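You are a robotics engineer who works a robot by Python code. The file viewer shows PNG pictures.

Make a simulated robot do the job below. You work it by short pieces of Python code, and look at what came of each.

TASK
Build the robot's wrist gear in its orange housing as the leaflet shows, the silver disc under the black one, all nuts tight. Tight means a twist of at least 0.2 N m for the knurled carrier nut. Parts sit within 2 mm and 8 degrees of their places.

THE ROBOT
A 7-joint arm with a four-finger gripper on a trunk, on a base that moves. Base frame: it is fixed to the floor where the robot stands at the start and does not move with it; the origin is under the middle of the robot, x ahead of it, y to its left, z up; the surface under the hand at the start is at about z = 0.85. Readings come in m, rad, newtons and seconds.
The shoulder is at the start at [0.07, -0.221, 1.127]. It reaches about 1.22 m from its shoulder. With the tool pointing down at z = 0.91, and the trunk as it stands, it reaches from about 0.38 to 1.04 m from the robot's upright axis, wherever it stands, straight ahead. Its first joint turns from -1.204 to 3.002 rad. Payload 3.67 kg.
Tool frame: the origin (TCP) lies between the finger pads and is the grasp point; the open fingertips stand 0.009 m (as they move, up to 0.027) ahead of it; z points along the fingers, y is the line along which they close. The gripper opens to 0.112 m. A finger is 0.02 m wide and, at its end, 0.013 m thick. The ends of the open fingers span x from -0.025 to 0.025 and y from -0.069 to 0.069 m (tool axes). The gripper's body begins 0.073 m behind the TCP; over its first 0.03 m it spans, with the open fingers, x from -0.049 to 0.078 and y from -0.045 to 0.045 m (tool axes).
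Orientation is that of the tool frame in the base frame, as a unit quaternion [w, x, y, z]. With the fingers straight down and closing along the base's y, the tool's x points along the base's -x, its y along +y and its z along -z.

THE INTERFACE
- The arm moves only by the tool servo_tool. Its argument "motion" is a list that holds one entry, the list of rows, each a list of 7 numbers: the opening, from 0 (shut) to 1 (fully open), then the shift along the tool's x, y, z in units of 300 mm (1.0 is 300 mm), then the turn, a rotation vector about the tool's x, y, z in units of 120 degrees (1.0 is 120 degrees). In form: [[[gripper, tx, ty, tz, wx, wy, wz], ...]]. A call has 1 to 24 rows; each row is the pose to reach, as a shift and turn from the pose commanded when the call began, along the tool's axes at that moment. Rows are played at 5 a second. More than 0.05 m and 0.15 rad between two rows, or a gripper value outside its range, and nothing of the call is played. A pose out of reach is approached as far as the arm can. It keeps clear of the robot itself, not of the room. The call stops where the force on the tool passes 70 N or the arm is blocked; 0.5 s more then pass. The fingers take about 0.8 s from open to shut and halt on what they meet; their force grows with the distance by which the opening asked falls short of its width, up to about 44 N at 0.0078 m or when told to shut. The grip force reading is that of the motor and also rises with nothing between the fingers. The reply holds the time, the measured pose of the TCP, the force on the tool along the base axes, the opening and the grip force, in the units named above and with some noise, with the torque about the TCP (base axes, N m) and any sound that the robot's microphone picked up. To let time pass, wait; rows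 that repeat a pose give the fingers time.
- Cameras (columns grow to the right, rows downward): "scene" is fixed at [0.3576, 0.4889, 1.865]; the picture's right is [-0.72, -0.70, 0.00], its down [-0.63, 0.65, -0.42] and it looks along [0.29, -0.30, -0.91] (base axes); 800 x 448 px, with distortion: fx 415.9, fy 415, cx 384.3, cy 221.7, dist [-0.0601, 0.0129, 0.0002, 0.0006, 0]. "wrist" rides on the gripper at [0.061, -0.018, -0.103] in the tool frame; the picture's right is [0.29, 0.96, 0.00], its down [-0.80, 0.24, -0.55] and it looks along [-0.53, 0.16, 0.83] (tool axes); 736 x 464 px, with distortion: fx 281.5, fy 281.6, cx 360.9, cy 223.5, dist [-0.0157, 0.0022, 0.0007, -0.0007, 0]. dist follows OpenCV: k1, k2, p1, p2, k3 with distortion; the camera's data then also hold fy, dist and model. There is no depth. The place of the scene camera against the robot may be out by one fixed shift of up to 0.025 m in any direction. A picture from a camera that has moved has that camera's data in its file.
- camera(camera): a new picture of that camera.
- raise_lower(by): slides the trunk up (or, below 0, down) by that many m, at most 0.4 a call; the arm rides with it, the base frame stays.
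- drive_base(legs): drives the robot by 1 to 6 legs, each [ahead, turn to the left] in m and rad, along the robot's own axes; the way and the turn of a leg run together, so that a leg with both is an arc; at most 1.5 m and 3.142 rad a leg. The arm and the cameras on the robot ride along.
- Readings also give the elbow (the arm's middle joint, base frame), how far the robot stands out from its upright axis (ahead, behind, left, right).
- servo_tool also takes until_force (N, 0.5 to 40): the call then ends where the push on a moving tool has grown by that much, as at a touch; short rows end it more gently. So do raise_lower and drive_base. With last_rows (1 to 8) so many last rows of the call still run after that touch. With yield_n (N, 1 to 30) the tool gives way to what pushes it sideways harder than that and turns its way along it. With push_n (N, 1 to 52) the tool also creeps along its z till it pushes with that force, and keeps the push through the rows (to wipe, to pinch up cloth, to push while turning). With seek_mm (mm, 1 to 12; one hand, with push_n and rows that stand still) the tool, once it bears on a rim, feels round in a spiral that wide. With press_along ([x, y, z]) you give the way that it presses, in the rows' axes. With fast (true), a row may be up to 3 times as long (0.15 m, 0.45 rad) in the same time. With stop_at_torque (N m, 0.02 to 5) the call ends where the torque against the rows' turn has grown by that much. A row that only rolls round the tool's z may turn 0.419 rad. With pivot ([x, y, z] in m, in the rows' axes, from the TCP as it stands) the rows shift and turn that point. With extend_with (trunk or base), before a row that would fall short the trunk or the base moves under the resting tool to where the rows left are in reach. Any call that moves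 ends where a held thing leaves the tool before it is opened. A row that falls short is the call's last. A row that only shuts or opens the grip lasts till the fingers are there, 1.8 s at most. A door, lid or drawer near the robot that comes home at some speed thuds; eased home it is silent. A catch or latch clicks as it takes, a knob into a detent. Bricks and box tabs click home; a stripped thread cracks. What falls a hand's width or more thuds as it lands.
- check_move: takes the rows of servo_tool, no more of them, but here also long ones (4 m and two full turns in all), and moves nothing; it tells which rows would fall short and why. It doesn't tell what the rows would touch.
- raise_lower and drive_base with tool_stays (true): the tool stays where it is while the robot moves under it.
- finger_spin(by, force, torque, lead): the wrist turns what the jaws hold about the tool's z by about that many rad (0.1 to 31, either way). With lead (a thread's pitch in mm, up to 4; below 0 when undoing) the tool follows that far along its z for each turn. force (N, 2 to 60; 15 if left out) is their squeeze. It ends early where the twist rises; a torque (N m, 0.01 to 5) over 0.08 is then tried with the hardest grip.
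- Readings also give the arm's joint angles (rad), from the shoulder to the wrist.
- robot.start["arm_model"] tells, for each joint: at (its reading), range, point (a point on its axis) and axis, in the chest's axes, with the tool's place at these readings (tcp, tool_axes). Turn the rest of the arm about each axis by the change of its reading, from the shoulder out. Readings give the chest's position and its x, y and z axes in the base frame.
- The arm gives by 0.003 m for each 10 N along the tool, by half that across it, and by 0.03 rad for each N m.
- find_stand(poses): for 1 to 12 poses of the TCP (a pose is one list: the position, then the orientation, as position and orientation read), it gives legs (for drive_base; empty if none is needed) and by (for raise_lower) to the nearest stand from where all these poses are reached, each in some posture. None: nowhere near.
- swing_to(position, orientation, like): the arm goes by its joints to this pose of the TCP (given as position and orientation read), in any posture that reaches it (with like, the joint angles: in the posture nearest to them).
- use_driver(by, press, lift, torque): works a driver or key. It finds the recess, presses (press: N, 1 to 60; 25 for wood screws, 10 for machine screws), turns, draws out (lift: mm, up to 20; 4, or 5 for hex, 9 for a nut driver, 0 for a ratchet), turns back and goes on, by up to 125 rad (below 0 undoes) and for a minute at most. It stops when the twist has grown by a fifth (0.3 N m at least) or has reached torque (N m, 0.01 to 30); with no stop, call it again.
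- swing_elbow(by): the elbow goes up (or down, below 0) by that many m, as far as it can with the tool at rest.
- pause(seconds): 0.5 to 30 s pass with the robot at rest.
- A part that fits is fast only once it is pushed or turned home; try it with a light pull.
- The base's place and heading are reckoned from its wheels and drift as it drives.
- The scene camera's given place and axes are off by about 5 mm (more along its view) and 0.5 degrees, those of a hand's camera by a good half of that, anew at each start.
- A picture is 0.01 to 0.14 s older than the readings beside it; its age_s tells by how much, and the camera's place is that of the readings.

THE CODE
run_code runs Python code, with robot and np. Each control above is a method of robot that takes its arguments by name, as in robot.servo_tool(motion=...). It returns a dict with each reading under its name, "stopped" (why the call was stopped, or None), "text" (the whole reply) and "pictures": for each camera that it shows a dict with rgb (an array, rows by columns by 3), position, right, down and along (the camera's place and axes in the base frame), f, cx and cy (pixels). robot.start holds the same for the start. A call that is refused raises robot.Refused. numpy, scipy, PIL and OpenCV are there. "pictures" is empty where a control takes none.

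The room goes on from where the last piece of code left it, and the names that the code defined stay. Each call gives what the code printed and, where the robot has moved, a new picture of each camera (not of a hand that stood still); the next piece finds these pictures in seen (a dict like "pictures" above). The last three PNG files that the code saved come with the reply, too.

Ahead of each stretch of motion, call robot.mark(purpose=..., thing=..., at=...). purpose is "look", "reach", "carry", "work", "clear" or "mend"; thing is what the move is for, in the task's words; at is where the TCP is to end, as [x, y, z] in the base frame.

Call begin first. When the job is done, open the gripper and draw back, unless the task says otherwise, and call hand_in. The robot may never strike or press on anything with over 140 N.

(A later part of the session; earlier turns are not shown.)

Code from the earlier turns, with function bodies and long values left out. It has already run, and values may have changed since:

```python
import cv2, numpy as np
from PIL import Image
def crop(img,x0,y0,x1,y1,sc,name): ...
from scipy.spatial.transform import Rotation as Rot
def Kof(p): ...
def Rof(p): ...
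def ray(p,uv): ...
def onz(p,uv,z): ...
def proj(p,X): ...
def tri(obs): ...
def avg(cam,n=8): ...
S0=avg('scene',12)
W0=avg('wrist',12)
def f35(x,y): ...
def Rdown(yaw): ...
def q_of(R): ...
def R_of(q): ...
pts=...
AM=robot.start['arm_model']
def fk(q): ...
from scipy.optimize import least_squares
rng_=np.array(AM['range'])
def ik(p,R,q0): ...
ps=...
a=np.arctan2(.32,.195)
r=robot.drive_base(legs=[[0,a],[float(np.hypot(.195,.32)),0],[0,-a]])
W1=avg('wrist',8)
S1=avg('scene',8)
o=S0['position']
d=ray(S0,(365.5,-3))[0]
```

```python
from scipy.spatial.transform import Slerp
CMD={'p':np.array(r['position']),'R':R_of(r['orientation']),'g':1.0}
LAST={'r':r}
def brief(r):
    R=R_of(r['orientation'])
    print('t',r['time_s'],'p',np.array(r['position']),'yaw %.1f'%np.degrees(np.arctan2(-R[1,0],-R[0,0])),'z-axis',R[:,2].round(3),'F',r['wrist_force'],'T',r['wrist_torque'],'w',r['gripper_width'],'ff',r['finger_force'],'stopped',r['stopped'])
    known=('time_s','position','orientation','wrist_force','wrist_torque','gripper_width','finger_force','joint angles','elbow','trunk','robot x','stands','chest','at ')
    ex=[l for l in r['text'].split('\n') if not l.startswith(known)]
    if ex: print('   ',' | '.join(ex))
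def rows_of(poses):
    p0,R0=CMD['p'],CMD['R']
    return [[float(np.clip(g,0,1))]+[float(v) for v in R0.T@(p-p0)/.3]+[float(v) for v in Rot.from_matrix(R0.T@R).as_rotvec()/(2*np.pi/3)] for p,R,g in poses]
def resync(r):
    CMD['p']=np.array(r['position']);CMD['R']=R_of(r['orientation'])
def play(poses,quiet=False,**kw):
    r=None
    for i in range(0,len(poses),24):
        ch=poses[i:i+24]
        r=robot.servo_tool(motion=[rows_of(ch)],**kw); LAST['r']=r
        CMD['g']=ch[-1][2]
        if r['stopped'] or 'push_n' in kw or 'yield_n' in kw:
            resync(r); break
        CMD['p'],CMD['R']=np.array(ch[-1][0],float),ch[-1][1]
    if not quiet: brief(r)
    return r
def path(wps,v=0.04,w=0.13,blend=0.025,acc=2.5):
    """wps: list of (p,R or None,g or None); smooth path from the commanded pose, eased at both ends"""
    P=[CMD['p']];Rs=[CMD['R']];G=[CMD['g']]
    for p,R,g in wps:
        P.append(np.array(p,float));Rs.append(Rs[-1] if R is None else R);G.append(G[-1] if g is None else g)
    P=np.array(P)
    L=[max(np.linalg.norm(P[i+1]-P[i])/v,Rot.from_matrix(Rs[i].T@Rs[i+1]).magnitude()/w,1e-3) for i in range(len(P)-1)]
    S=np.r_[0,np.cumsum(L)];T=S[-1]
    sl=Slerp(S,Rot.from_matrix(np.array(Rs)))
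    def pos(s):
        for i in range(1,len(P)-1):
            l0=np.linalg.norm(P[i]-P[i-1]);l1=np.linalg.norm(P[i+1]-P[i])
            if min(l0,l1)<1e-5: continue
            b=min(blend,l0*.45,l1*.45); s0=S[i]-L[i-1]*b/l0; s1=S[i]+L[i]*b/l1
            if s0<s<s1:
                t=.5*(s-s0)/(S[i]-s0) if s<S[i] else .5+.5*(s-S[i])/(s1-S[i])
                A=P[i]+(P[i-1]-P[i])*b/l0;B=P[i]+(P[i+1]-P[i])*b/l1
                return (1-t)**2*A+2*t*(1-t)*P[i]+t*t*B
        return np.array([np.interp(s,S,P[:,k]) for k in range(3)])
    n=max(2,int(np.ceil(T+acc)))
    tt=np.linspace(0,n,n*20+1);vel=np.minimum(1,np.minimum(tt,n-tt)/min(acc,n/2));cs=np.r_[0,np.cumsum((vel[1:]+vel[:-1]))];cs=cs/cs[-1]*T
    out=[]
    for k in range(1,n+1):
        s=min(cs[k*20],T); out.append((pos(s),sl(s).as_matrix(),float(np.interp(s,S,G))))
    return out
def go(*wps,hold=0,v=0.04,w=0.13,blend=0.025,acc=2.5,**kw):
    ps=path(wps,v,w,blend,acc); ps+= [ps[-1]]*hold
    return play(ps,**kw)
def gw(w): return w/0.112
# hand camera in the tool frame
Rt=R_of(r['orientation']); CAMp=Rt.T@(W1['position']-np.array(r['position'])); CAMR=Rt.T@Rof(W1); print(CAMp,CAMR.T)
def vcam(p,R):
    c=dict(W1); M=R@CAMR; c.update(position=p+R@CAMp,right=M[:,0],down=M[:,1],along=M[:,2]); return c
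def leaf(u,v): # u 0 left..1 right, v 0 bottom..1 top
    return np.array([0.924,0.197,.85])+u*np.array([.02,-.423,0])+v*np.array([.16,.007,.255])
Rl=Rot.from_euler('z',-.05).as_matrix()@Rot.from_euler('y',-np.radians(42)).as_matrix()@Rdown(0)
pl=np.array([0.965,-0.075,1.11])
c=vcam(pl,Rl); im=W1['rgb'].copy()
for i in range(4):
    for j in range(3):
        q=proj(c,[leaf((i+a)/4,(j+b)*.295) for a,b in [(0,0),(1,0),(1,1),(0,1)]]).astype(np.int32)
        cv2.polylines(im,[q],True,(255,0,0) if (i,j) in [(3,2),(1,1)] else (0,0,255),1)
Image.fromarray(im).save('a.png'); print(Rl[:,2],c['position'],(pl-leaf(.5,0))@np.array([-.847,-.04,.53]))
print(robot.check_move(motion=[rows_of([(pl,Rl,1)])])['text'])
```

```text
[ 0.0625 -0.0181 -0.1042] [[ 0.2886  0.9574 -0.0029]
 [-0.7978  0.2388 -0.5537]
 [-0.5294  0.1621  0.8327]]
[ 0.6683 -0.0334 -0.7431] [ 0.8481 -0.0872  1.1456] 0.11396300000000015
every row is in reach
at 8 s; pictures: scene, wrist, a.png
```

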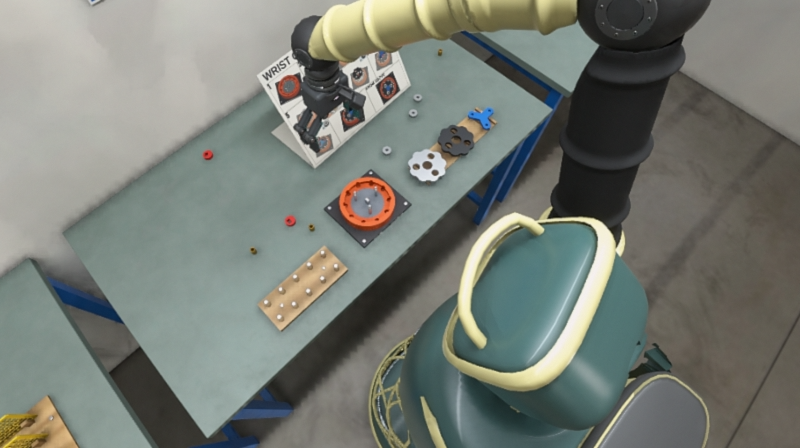

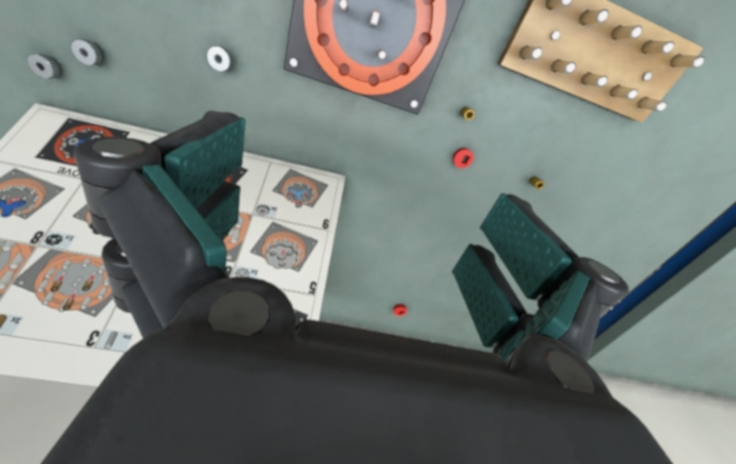

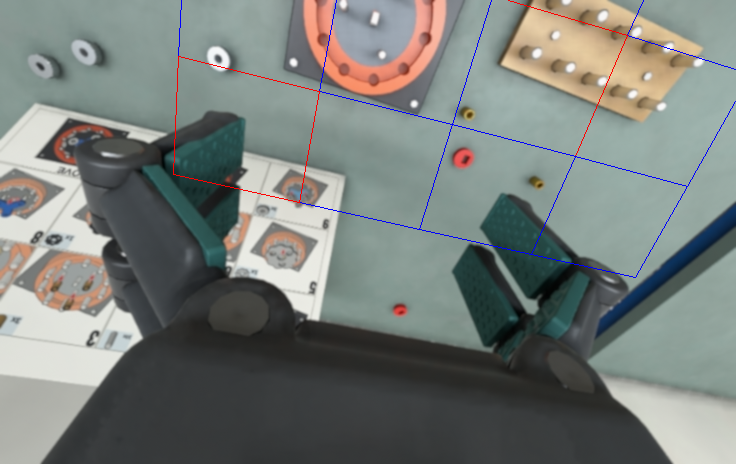

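```python
Rl=Rot.from_euler('z',-.05).as_matrix()@Rot.from_euler('y',-np.radians(30)).as_matrix()@Rdown(0)
pl=np.array([0.945,-0.115,1.09])
c=vcam(pl,Rl)
for i,j in [(3,2),(1,1)]: print(proj(c,[leaf((i+a)/4,(j+b)*.295) for a,b in [(0,0),(1,0),(1,1),(0,1)]]).round().tolist())
robot.mark(purpose='look',thing='leaflet',at=pl.tolist())
r=go((pl,Rl,1))
WL=avg('wrist',12)
Image.fromarray(WL['rgb'][::-1,::-1]).crop((0,120,736,464)).resize((1840,860),Image.BICUBIC).save('a.png')
```

```text
[[352.0, 171.0], [228.0, 145.0], [210.0, 248.0], [332.0, 271.0]]
[[602.0, 124.0], [493.0, 96.0], [469.0, 197.0], [577.0, 220.0]]
t 10.7 p [ 0.9461 -0.1152  1.0895] yaw -2.6 z-axis [ 0.496 -0.023 -0.868] F [0.3, 0.4, -0.1] T [-0.01, -0.04, -0.02] w 0.1119 ff 0.1 stopped None
    joints allow a turn about the tool's z of: [4.189, -3.665]
at 11 s; pictures: scene, wrist, a.png
```

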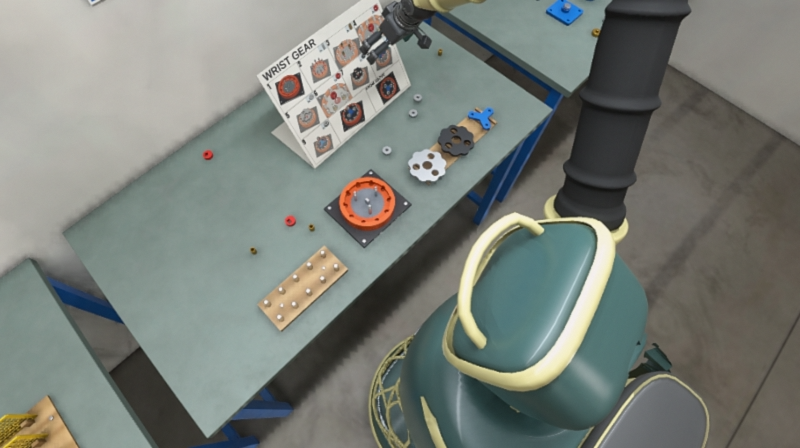

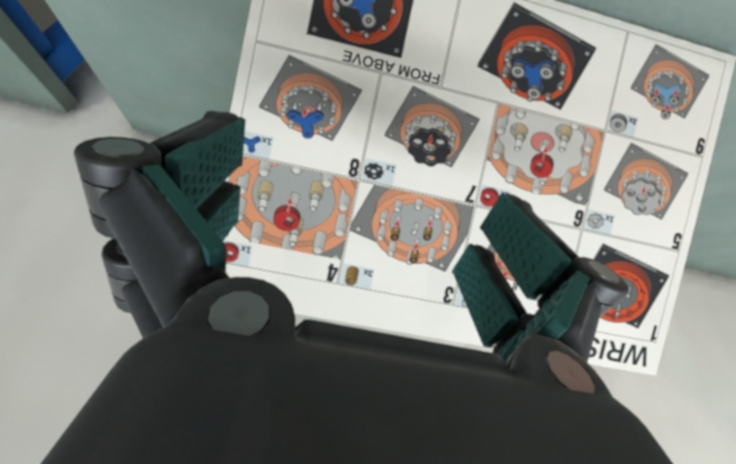

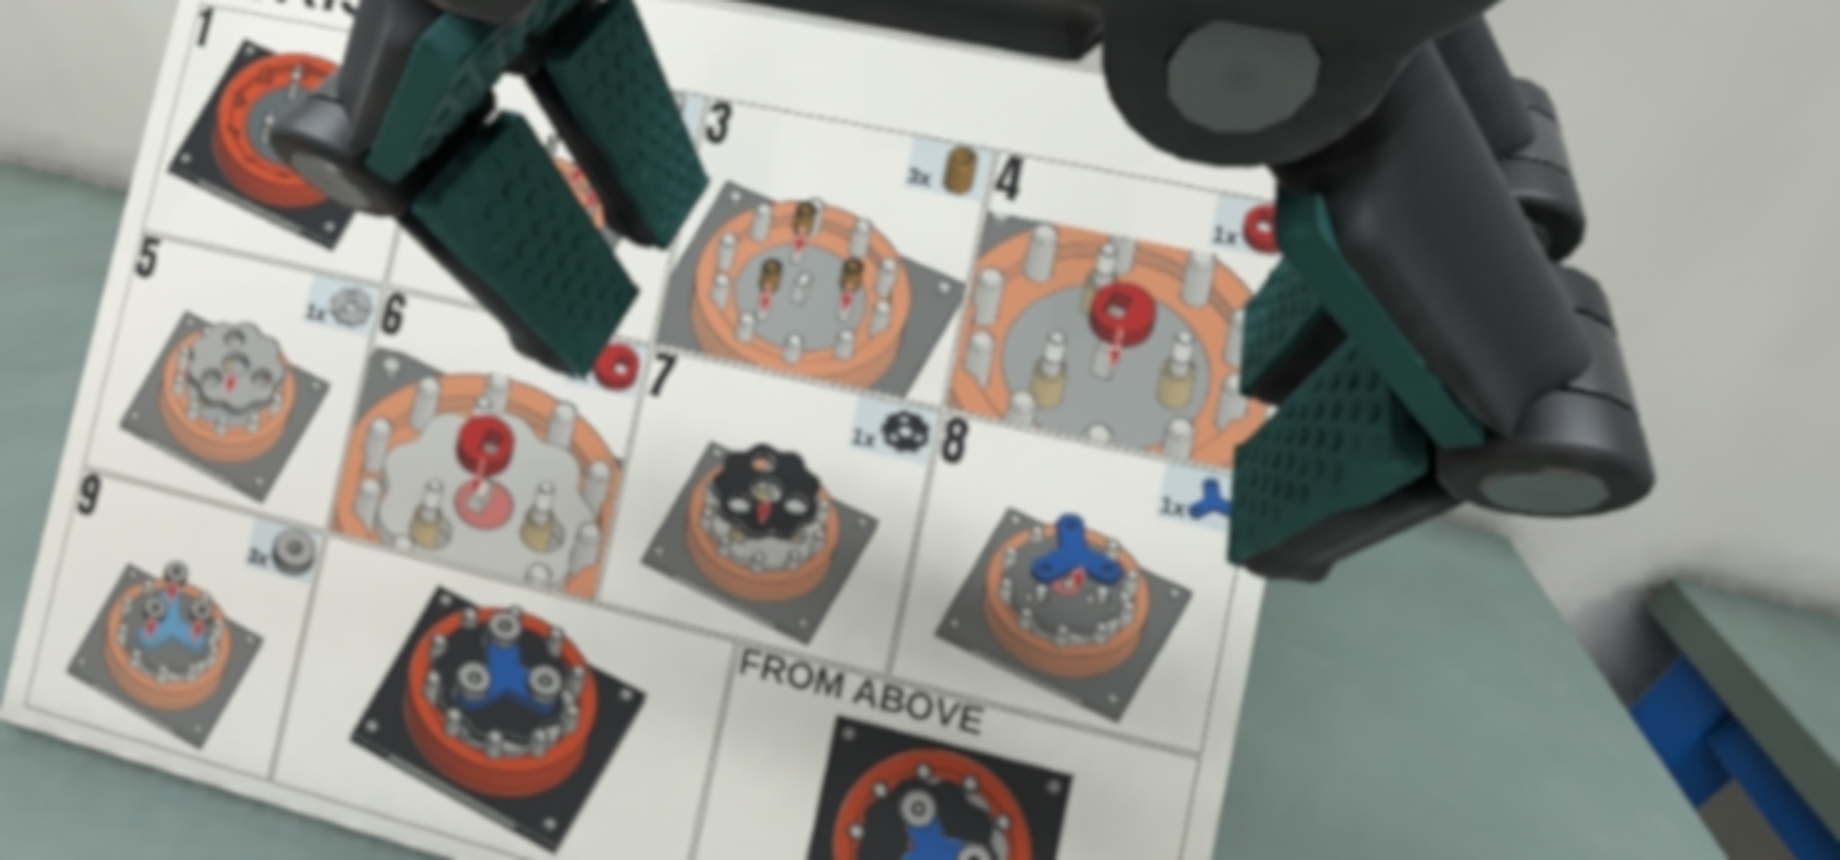

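```python
WL=avg('wrist',30)
def sharp(img,s=1.2,a=1.2):
    f=img.astype(np.float32); return np.clip(f+a*(f-cv2.GaussianBlur(f,(0,0),s)),0,255).astype(np.uint8)
def rect(p,O,U,V,w,h):
    gx,gy=np.meshgrid(np.linspace(0,1,w),np.linspace(0,1,h))
    X=O+gx[...,None]*U+gy[...,None]*V
    uv=proj(p,X.reshape(-1,3)).reshape(h,w,2).astype(np.float32)
    return cv2.remap(sharp(p['rgb']),uv[...,0],uv[...,1],cv2.INTER_CUBIC)
U=leaf(1,0)-leaf(0,0);V=leaf(0,0)-leaf(0,1)
a=rect(WL,leaf(.72,.9),U*.28,V*.34,800,700); b=rect(WL,leaf(.23,.62),U*.28,V*.34,800,700)
Image.fromarray(np.hstack([a,b])).save('a.png')
a=rect(W0,leaf(.62,.34),U*.42,V*.4,800,600); b=rect(WL,leaf(.25,.34),U*.42,V*.4,800,600)
Image.fromarray(np.hstack([a,b])).save('b.png')
```

```text
at 11 s; pictures: a.png, b.png
```

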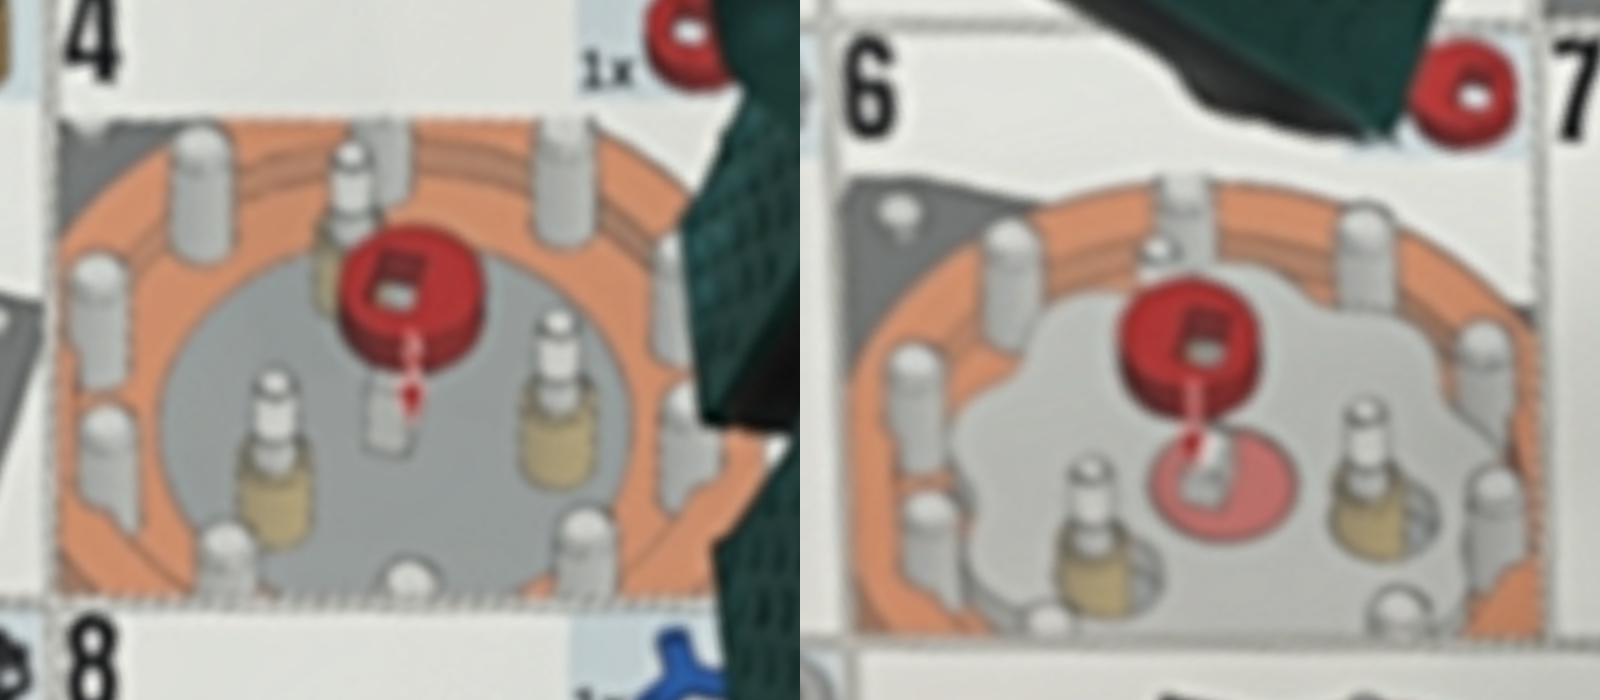

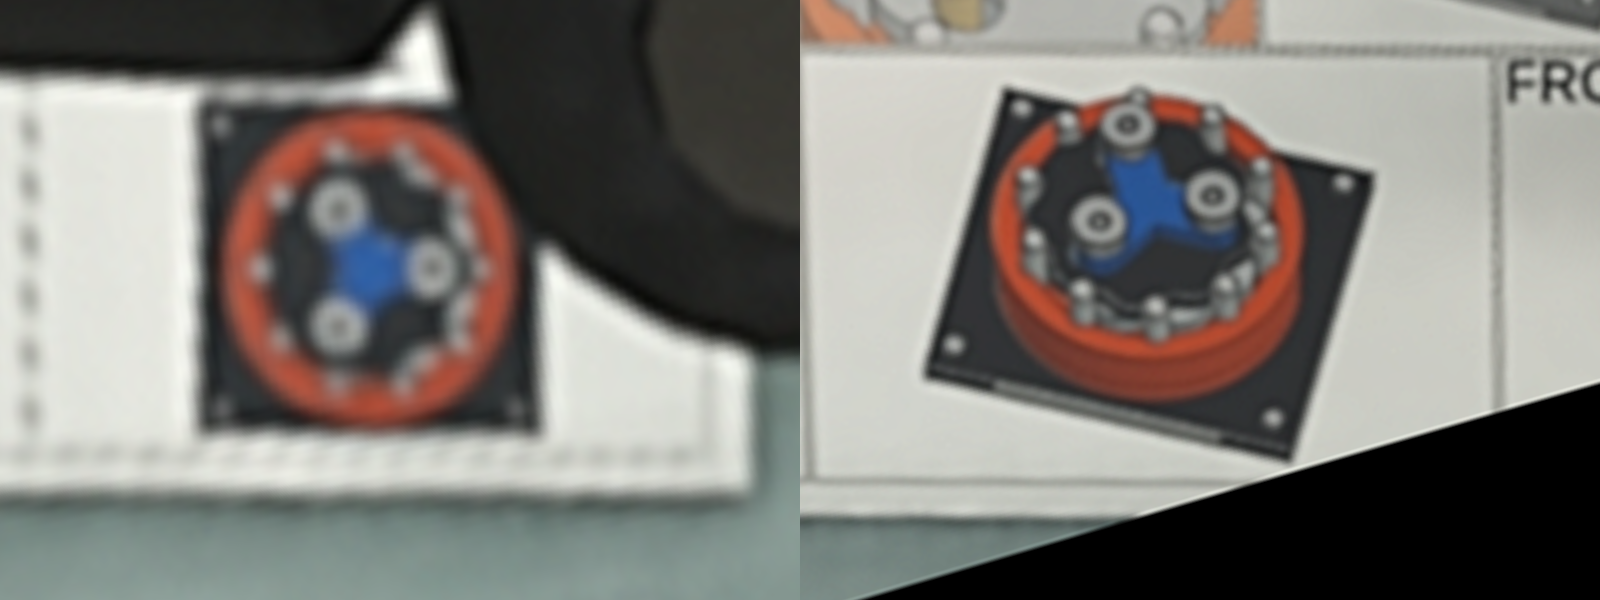

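```python
LOG=[]
def snap(n=8,name=None):
    p=avg('wrist',n); rr=LAST['r']; p['tp']=np.array(rr['position']);p['tR']=R_of(rr['orientation']);p['cp']=CMD['p'].copy();p['cR']=CMD['R'].copy();p['w']=rr['gripper_width'];p['q']=rr['joint angles']
    LOG.append(p); return p
WL.update(tp=np.array(r['position']),tR=R_of(r['orientation']),cp=CMD['p'].copy(),cR=CMD['R'].copy())
robot.mark(purpose='look',thing='orange housing, on the way to the ring pins',at=[0.71,0.17,0.965])
r=go(((0.80,0.05,1.04),None,1),((0.71,0.17,0.965),Rdown(0),1),blend=.08)
H1=snap(16)
for p in (WL,H1): print(p['tR'].T@(p['position']-p['tp']), p['cR'].T@(p['position']-p['cp']))
crop(sharp(H1['rgb']),200,30,560,330,4,'a.png')
```

```text
t 13.8 p [0.7095 0.1696 0.9682] yaw 0.1 z-axis [ 0.002  0.004 -1.   ] F [0.1, -0.1, -0.1] T [-0.03, -0.02, 0.01] w 0.1119 ff 0.1 stopped None
    joints allow a turn about the tool's z of: [1.396, -4.189]
[ 0.0633 -0.019  -0.1032] [ 0.0622 -0.0196 -0.1024]
[ 0.0638 -0.0179 -0.101 ] [ 0.0645 -0.0188 -0.104 ]
at 14 s; pictures: scene, wrist, a.png
```

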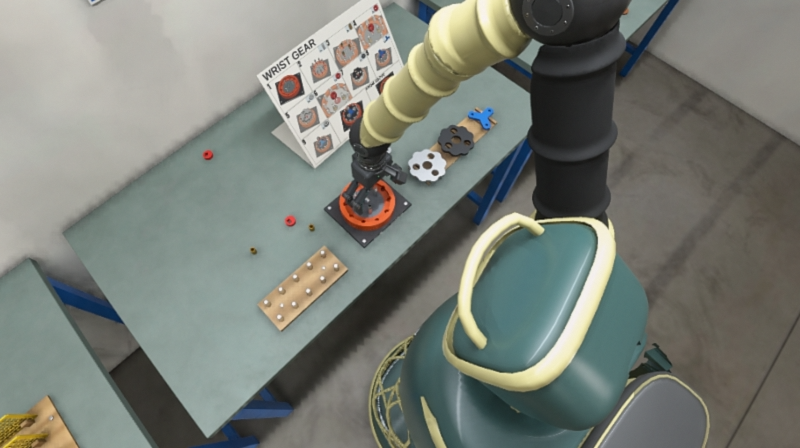

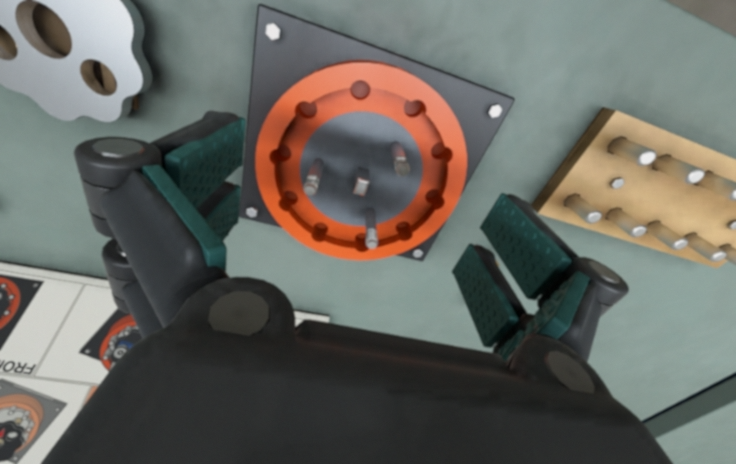

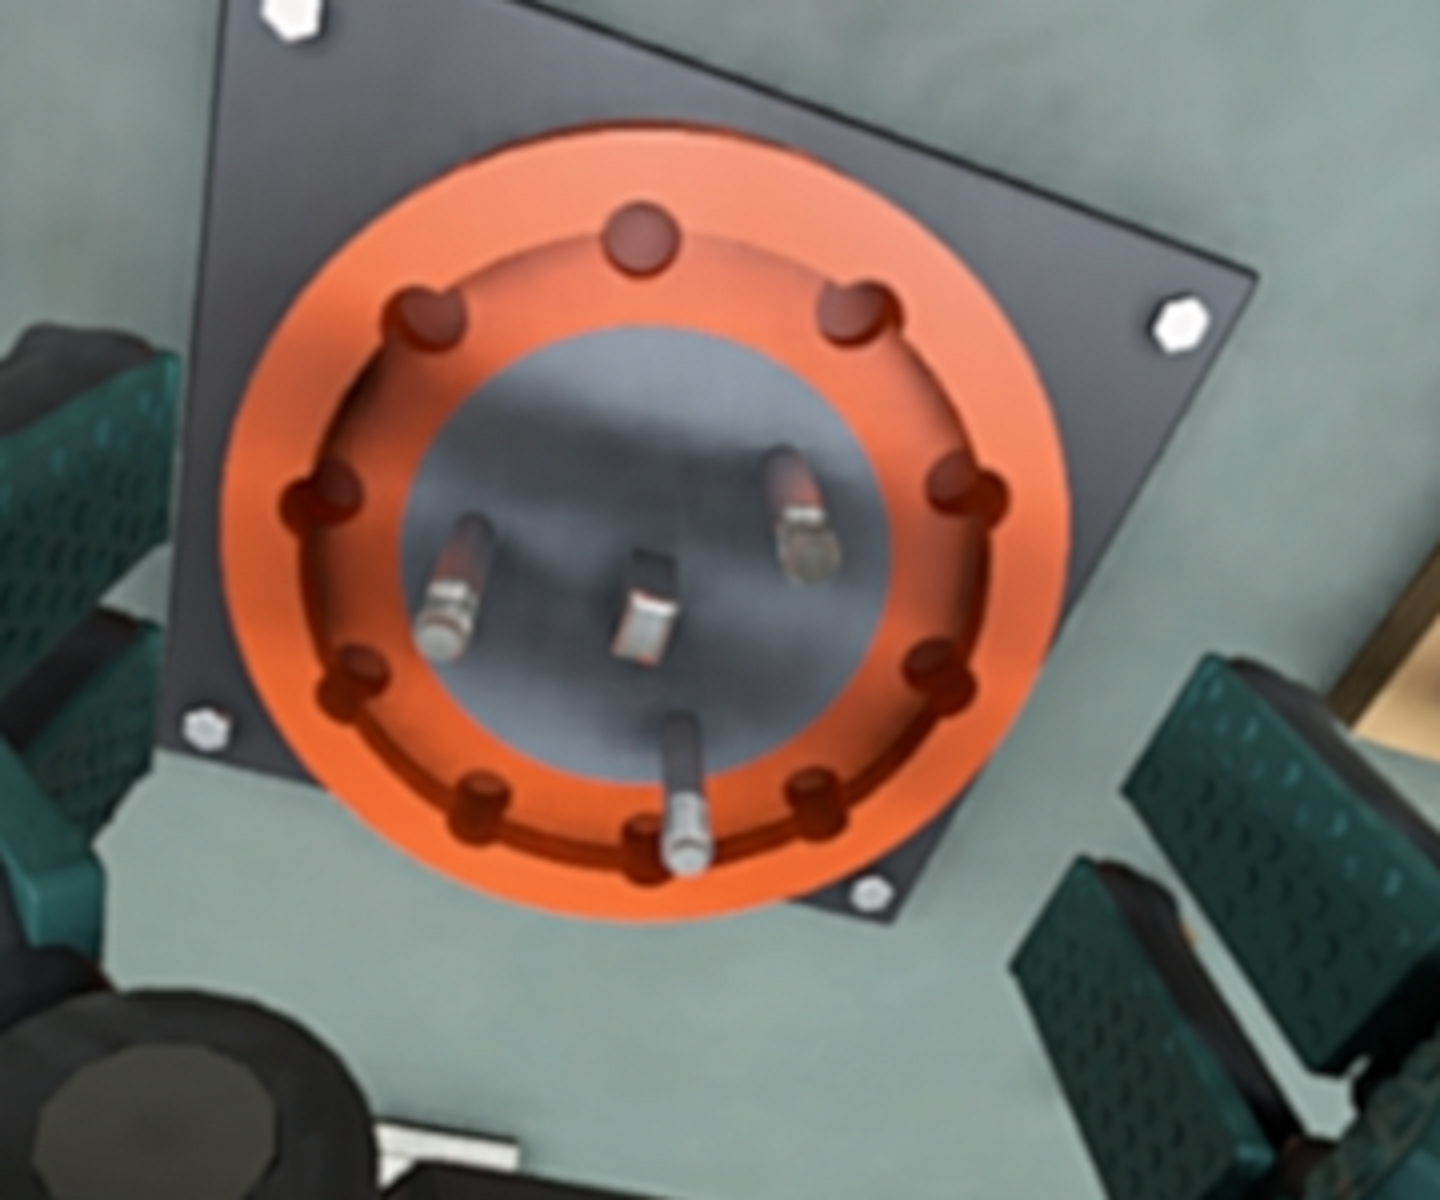

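```python
def blob(p,uv,rad=7,mode='bright',frac=.5):
    img=p['rgb'].astype(np.float32); u,v=uv
    for it in range(2):
        x0,y0=int(round(u))-rad,int(round(v))-rad
        xs=np.clip(np.arange(x0,x0+2*rad+1),0,img.shape[1]-1);ys=np.clip(np.arange(y0,y0+2*rad+1),0,img.shape[0]-1)
        c=img[np.ix_(ys,xs)]
        g={'bright':c.min(2),'blue':c[...,2],'dark':-c.mean(2),'red':c[...,0]-c[...,1]}[mode]
        s=8;G=cv2.resize(g,None,fx=s,fy=s,interpolation=cv2.INTER_CUBIC)
        n=G.shape[0];yy,xx=np.mgrid[:n,:n];rr=np.hypot(xx-n/2,yy-n/2)/s
        hi=np.percentile(G[rr<2],80);lo=np.median(G[(rr>rad-1.5)&(rr<rad+.5)])
        m=(G>lo+frac*(hi-lo)).astype(np.uint8);k,lab=cv2.connectedComponents(m)
        ids=lab[rr<2];ids=ids[ids>0]
        mm=lab==np.bincount(ids).argmax()
        u=x0+(xx[mm].mean()+.5)/s-.5;v=y0+(yy[mm].mean()+.5)/s-.5
    return np.array([u,v])
def f3(x,y): return (270+x/3.5-.5,y/3.5-.5)
OB={}
def add(n,p,uv,**k): OB.setdefault(n,[]).append((p,blob(p,uv,**k) if k.get('rad',1) else np.array(uv,float)))
add('boltFR',W1,(293,62));add('boltFL',W1,(414,103.5))
add('boltFR',H1,(251.5,212));add('boltFL',H1,(417.5,253));add('boltNR',H1,(273,32),rad=11);add('boltNL',H1,(495,111),rad=10)
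for n,a,b in [('F0',f3(935,186),(593,215.5)),('F1',f3(1051,236),(639,229)),('F2',f3(1162,284),(680,242.5)),('F3',f3(1268,329),(718,254)),('N0',f3(1038,3),(647,157)),('N1',f3(1165,55),(696,176)),('screw',f3(998,123),(617,182.5))]:
    if n!='N0': add(n,W1,a,mode='blue',rad=8)
    add(n,H1,b,mode='blue',rad=10)
for n,a in [('F4',f3(1369,372)),('N2',f3(1283,112)),('N3',f3(1394,164)),('N4',f3(1499,216))]: add(n,W1,a,mode='blue',rad=8)
for n,o in OB.items():
    if len(o)>1: print(n,tri(o))
for n,a,b in [('studF',f3(392,190),(371.3,243.5)),('studR',f3(256,14),(309.6,189.3)),('shaft',f3(368,63),(360.8,187))]: print(n,tri([(W1,a),(H1,b)]))
```

```text
boltFR (array([0.7958, 0.098 , 0.8597]), [array([-0.3, -0.1]), array([0.4, 0.1])])
boltFL (array([0.797 , 0.2551, 0.8601]), [array([-0.1,  0. ]), array([ 0.2, -0. ])])
F0 (array([0.7041, 0.3588, 0.8873]), [array([-0.1,  0.1]), array([ 0.2, -0. ])])
F1 (array([0.7045, 0.4044, 0.8869]), [array([ 0., -0.]), array([-0.,  0.])])
F2 (array([0.7048, 0.4495, 0.8872]), [array([ 0., -0.]), array([-0.,  0.])])
F3 (array([0.705 , 0.4951, 0.887 ]), [array([ 0., -0.]), array([-0.,  0.])])
N1 (array([0.6542, 0.4046, 0.8873]), [array([ 0.1, -0.1]), array([-0.2,  0.1])])
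screw (array([0.6793, 0.3811, 0.864 ]), [array([-0.,  0.]), array([ 0., -0.])])
studF (array([0.7556, 0.1927, 0.9188]), [array([-0.1, -0. ]), array([0.2, 0. ])])
studR (array([0.7278, 0.1448, 0.918 ]), [array([-0.1, -0. ]), array([0.1, 0. ])])
shaft (array([0.7279, 0.1771, 0.8961]), [array([-0.2, -0. ]), array([0.3, 0. ])])
at 14 s; pictures: none, as the robot has not moved
```

```python
from scipy.ndimage import map_coordinates
def samp(img,uv):
    return np.stack([map_coordinates(img[...,c],[uv[...,1],uv[...,0]],order=3,mode='nearest') for c in range(img.shape[2])],-1)
def edges(p,X,T,rng=3.,minG=6,feat=None):
    """X: 3D points, T: 3D tangents -> sub-pixel edge points near their projections"""
    img=p['rgb'].astype(np.float32)
    if feat is not None: img=feat(img)[...,None]
    uv=proj(p,X);t=proj(p,X+T*1e-4)-uv;t/=np.linalg.norm(t,axis=1)[:,None];n=np.c_[t[:,1],-t[:,0]]
    s=np.arange(-rng-1,rng+1.01,.25);V=samp(img,uv[:,None,:]+s[None,:,None]*n[:,None,:])
    g=np.linalg.norm(V[:,8:]-V[:,:-8],axis=2)/2;ss=s[4:-4]
    k=g.argmax(1);ok=(k>0)&(k<len(ss)-1);k=np.clip(k,1,len(ss)-2);i=np.arange(len(k))
    a,b,c=g[i,k-1],g[i,k],g[i,k+1];off=ss[k]+.25*np.clip(.5*(a-c)/(a-2*b+c-1e-9),-1,1)
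    ok&=(b>minG)&(uv[:,0]>3)&(uv[:,0]<732)&(uv[:,1]>3)&(uv[:,1]<460)
    return uv+off[:,None]*n,n,ok
def circ(c,r,th): return np.c_[c[0]+r*np.cos(th),c[1]+r*np.sin(th),np.full(len(th),c[2])],np.c_[-np.sin(th),np.cos(th),0*th]
def fitcirc(views,c,r,free='xyzr',rngs=(5,3,2),n=90,feat=None,minG=6,ths=None):
    x=np.r_[c,r];idx=['xyzr'.index(f) for f in free]
    for rg in rngs:
        D=[]
        for j,p in enumerate(views):
            th=np.linspace(0,2*np.pi,n,endpoint=False) if ths is None else ths[j]
            X,T=circ(x[:3],x[3],th);e,nn,ok=edges(p,X,T,rg,minG,feat);D.append((p,th[ok],e[ok],nn[ok]))
        def f(y):
            z=x.copy();z[idx]=y/1000
            return np.concatenate([((proj(p,circ(z[:3],z[3],th)[0])-e)*nn).sum(1) for p,th,e,nn in D if len(th)])
        s=least_squares(f,x[idx]*1000,loss='cauchy',f_scale=.3);x[idx]=s.x/1000
    return x,np.median(np.abs(s.fun)),len(s.fun)
def top(p,c,half,sc=8000,sh=True):
    n=int(2*half*sc) # picture: up = +x, left = +y
    return rect(p,np.array([c[0]+half,c[1]+half,c[2]]),np.array([0,-2*half,0]),np.array([-2*half,0,0]),n,n)
print('outer',fitcirc([W1,H1],[.7279,.177,.884],.069,rngs=(8,4,2)))
print('grey',fitcirc([W1,H1],[.7279,.177,.876],.042,rngs=(8,4,2)))
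Image.fromarray(np.hstack([top(H1,[.728,.177,.884],.075,6000),top(W1,[.728,.177,.884],.075,6000)])).save('a.png')
```

```text
outer (array([0.7331, 0.173 , 0.8873, 0.0673]), np.float64(0.60965529608409), 77)
grey (array([0.7279, 0.177 , 0.8768, 0.0452]), np.float64(0.10322620667096331), 142)
at 14 s; pictures: a.png
```

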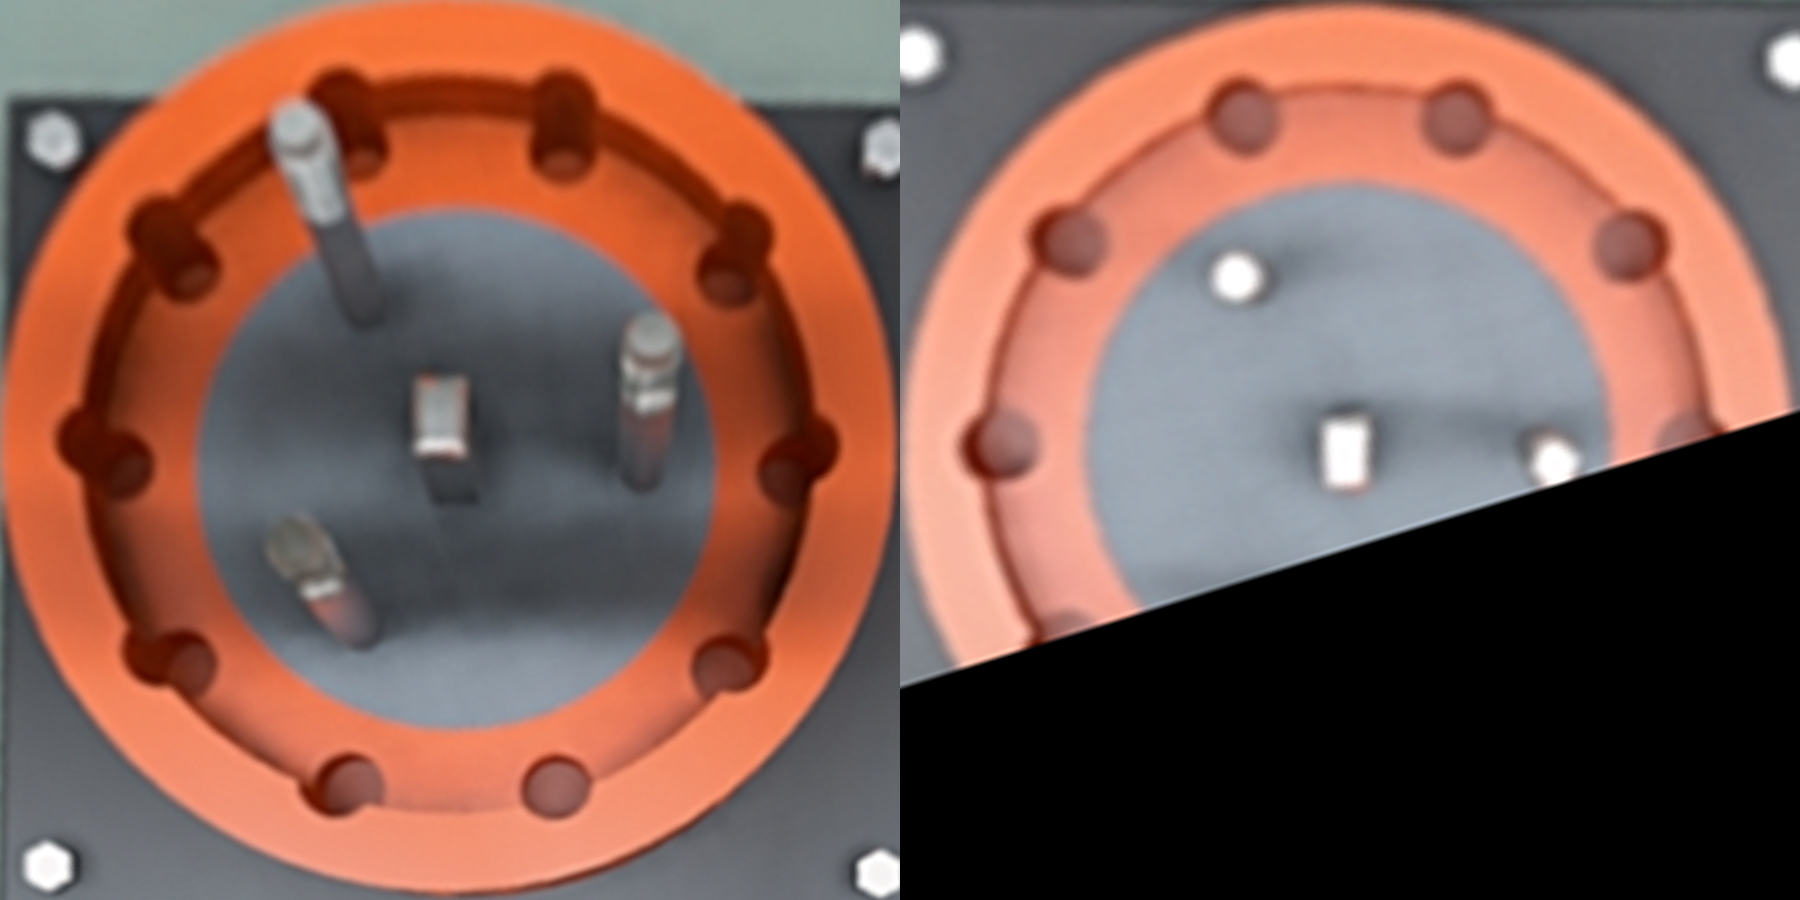

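```python
print('outer',fitcirc([W1,H1],[.7279,.177,.887],.0735,rngs=(3,2),ths=[np.radians(np.linspace(-80,80,50)),np.radians(np.linspace(-120,120,70))]))
def fitholes(views,x,lev):
    x=np.array(x,float)
    def pts(x):
        XX=[];TT=[]
        for k in range(10):
            a=x[4]+np.radians(18+36*k); th=a+(np.pi if lev=='floor' else 0)+np.linspace(-1,1,9)*(1.0 if lev=='floor' else .7)
            X,T=circ([x[0]+x[3]*np.cos(a),x[1]+x[3]*np.sin(a),x[2]],x[5],th);XX.append(X);TT.append(T)
        return np.vstack(XX),np.vstack(TT)
    for rg in (3,2,2):
        X,T=pts(x);D=[(p,)+edges(p,X,T,rg) for p in views]
        f=lambda y:np.concatenate([((proj(p,pts(y/1000)[0])-e)*n).sum(1)[ok] for p,e,n,ok in D])
        s=least_squares(f,x*1000,loss='cauchy',f_scale=.3);x=s.x/1000
    return x,np.median(abs(s.fun))
print(fitholes([W1,H1],[.7279,.177,.8768,.058,0,.0062],'floor'))
print(fitholes([W1,H1],[.7279,.177,.887,.058,0,.0062],'rim'))
for n in ['F4','N2','N3','N4']: print(n,onz(W1,OB[n][0][1],.8871))
print('N0',onz(H1,OB['N0'][0][1],.8871))
crop(sharp(H1['rgb']),520,90,736,280,6,'a.png')
print('rack corner',tri([(W1,f3(808,226)),(H1,(538,211))]))
```

```text
outer (array([0.728 , 0.1771, 0.8865, 0.0738]), np.float64(0.14739707171382838), 120)
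(array([ 0.728 ,  0.1771,  0.8764,  0.0584, -0.008 ,  0.0061]), np.float64(0.14527176677042275))
(array([ 0.728 ,  0.177 ,  0.8863,  0.0585, -0.0089,  0.0061]), np.float64(0.07592992656429648))
F4 [0.7054 0.5404 0.8871]
N2 [0.6545 0.4499 0.8871]
N3 [0.6548 0.4953 0.8871]
N4 [0.6552 0.5409 0.8871]
N0 [0.6539 0.3595 0.8871]
rack corner (array([0.7236, 0.3394, 0.8578]), [array([ 0.4, -0.2]), array([-0.6,  0.1])])
at 14 s; pictures: a.png
```

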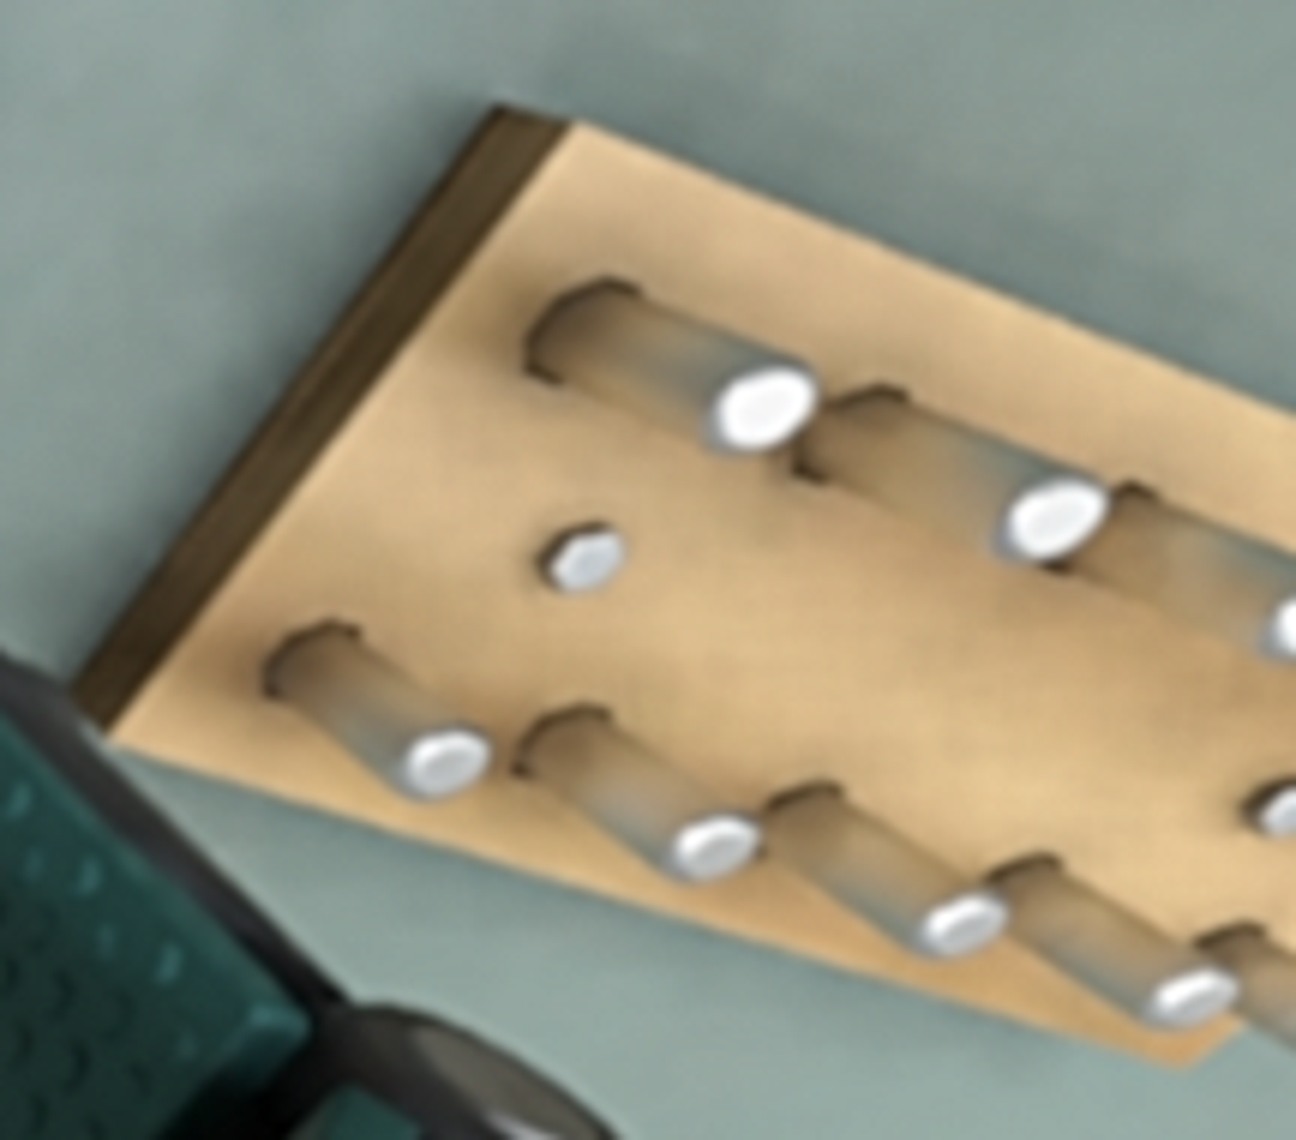

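```python
HC=np.array([.728,.1771]);HY=-.008
PINS={'N0':(.6539,.3593),'N1':(.6542,.4046),'N2':(.6545,.4499),'N3':(.6548,.4953),'N4':(.6552,.5407),'F0':(.7041,.3588),'F1':(.7045,.4043),'F2':(.7048,.4495),'F3':(.705,.4951),'F4':(.7054,.5404)}
robot.mark(purpose='reach',thing='ring pin 1',at=[.654,.3593,.935])
r=go(((.660,.34,.965),None,gw(.03)),((.654,.3593,.935),Rdown(0),gw(.026)),hold=1)
P1=snap(12)
print(P1['tR'].T@(P1['position']-P1['tp']), P1['cR'].T@(P1['position']-P1['cp']))
crop(sharp(P1['rgb']),200,30,560,330,4,'a.png')
```

```text
t 15.9 p [0.653  0.36   0.9368] yaw 0.1 z-axis [-0.     0.002 -1.   ] F [0.4, -0.8, -0.5] T [0.02, 0.0, 0.01] w 0.0265 ff 0.1 stopped None
    joints allow a turn about the tool's z of: [0.175, -4.712]
[ 0.0614 -0.0177 -0.1022] [ 0.0624 -0.0173 -0.104 ]
at 16 s; pictures: scene, wrist, a.png
```

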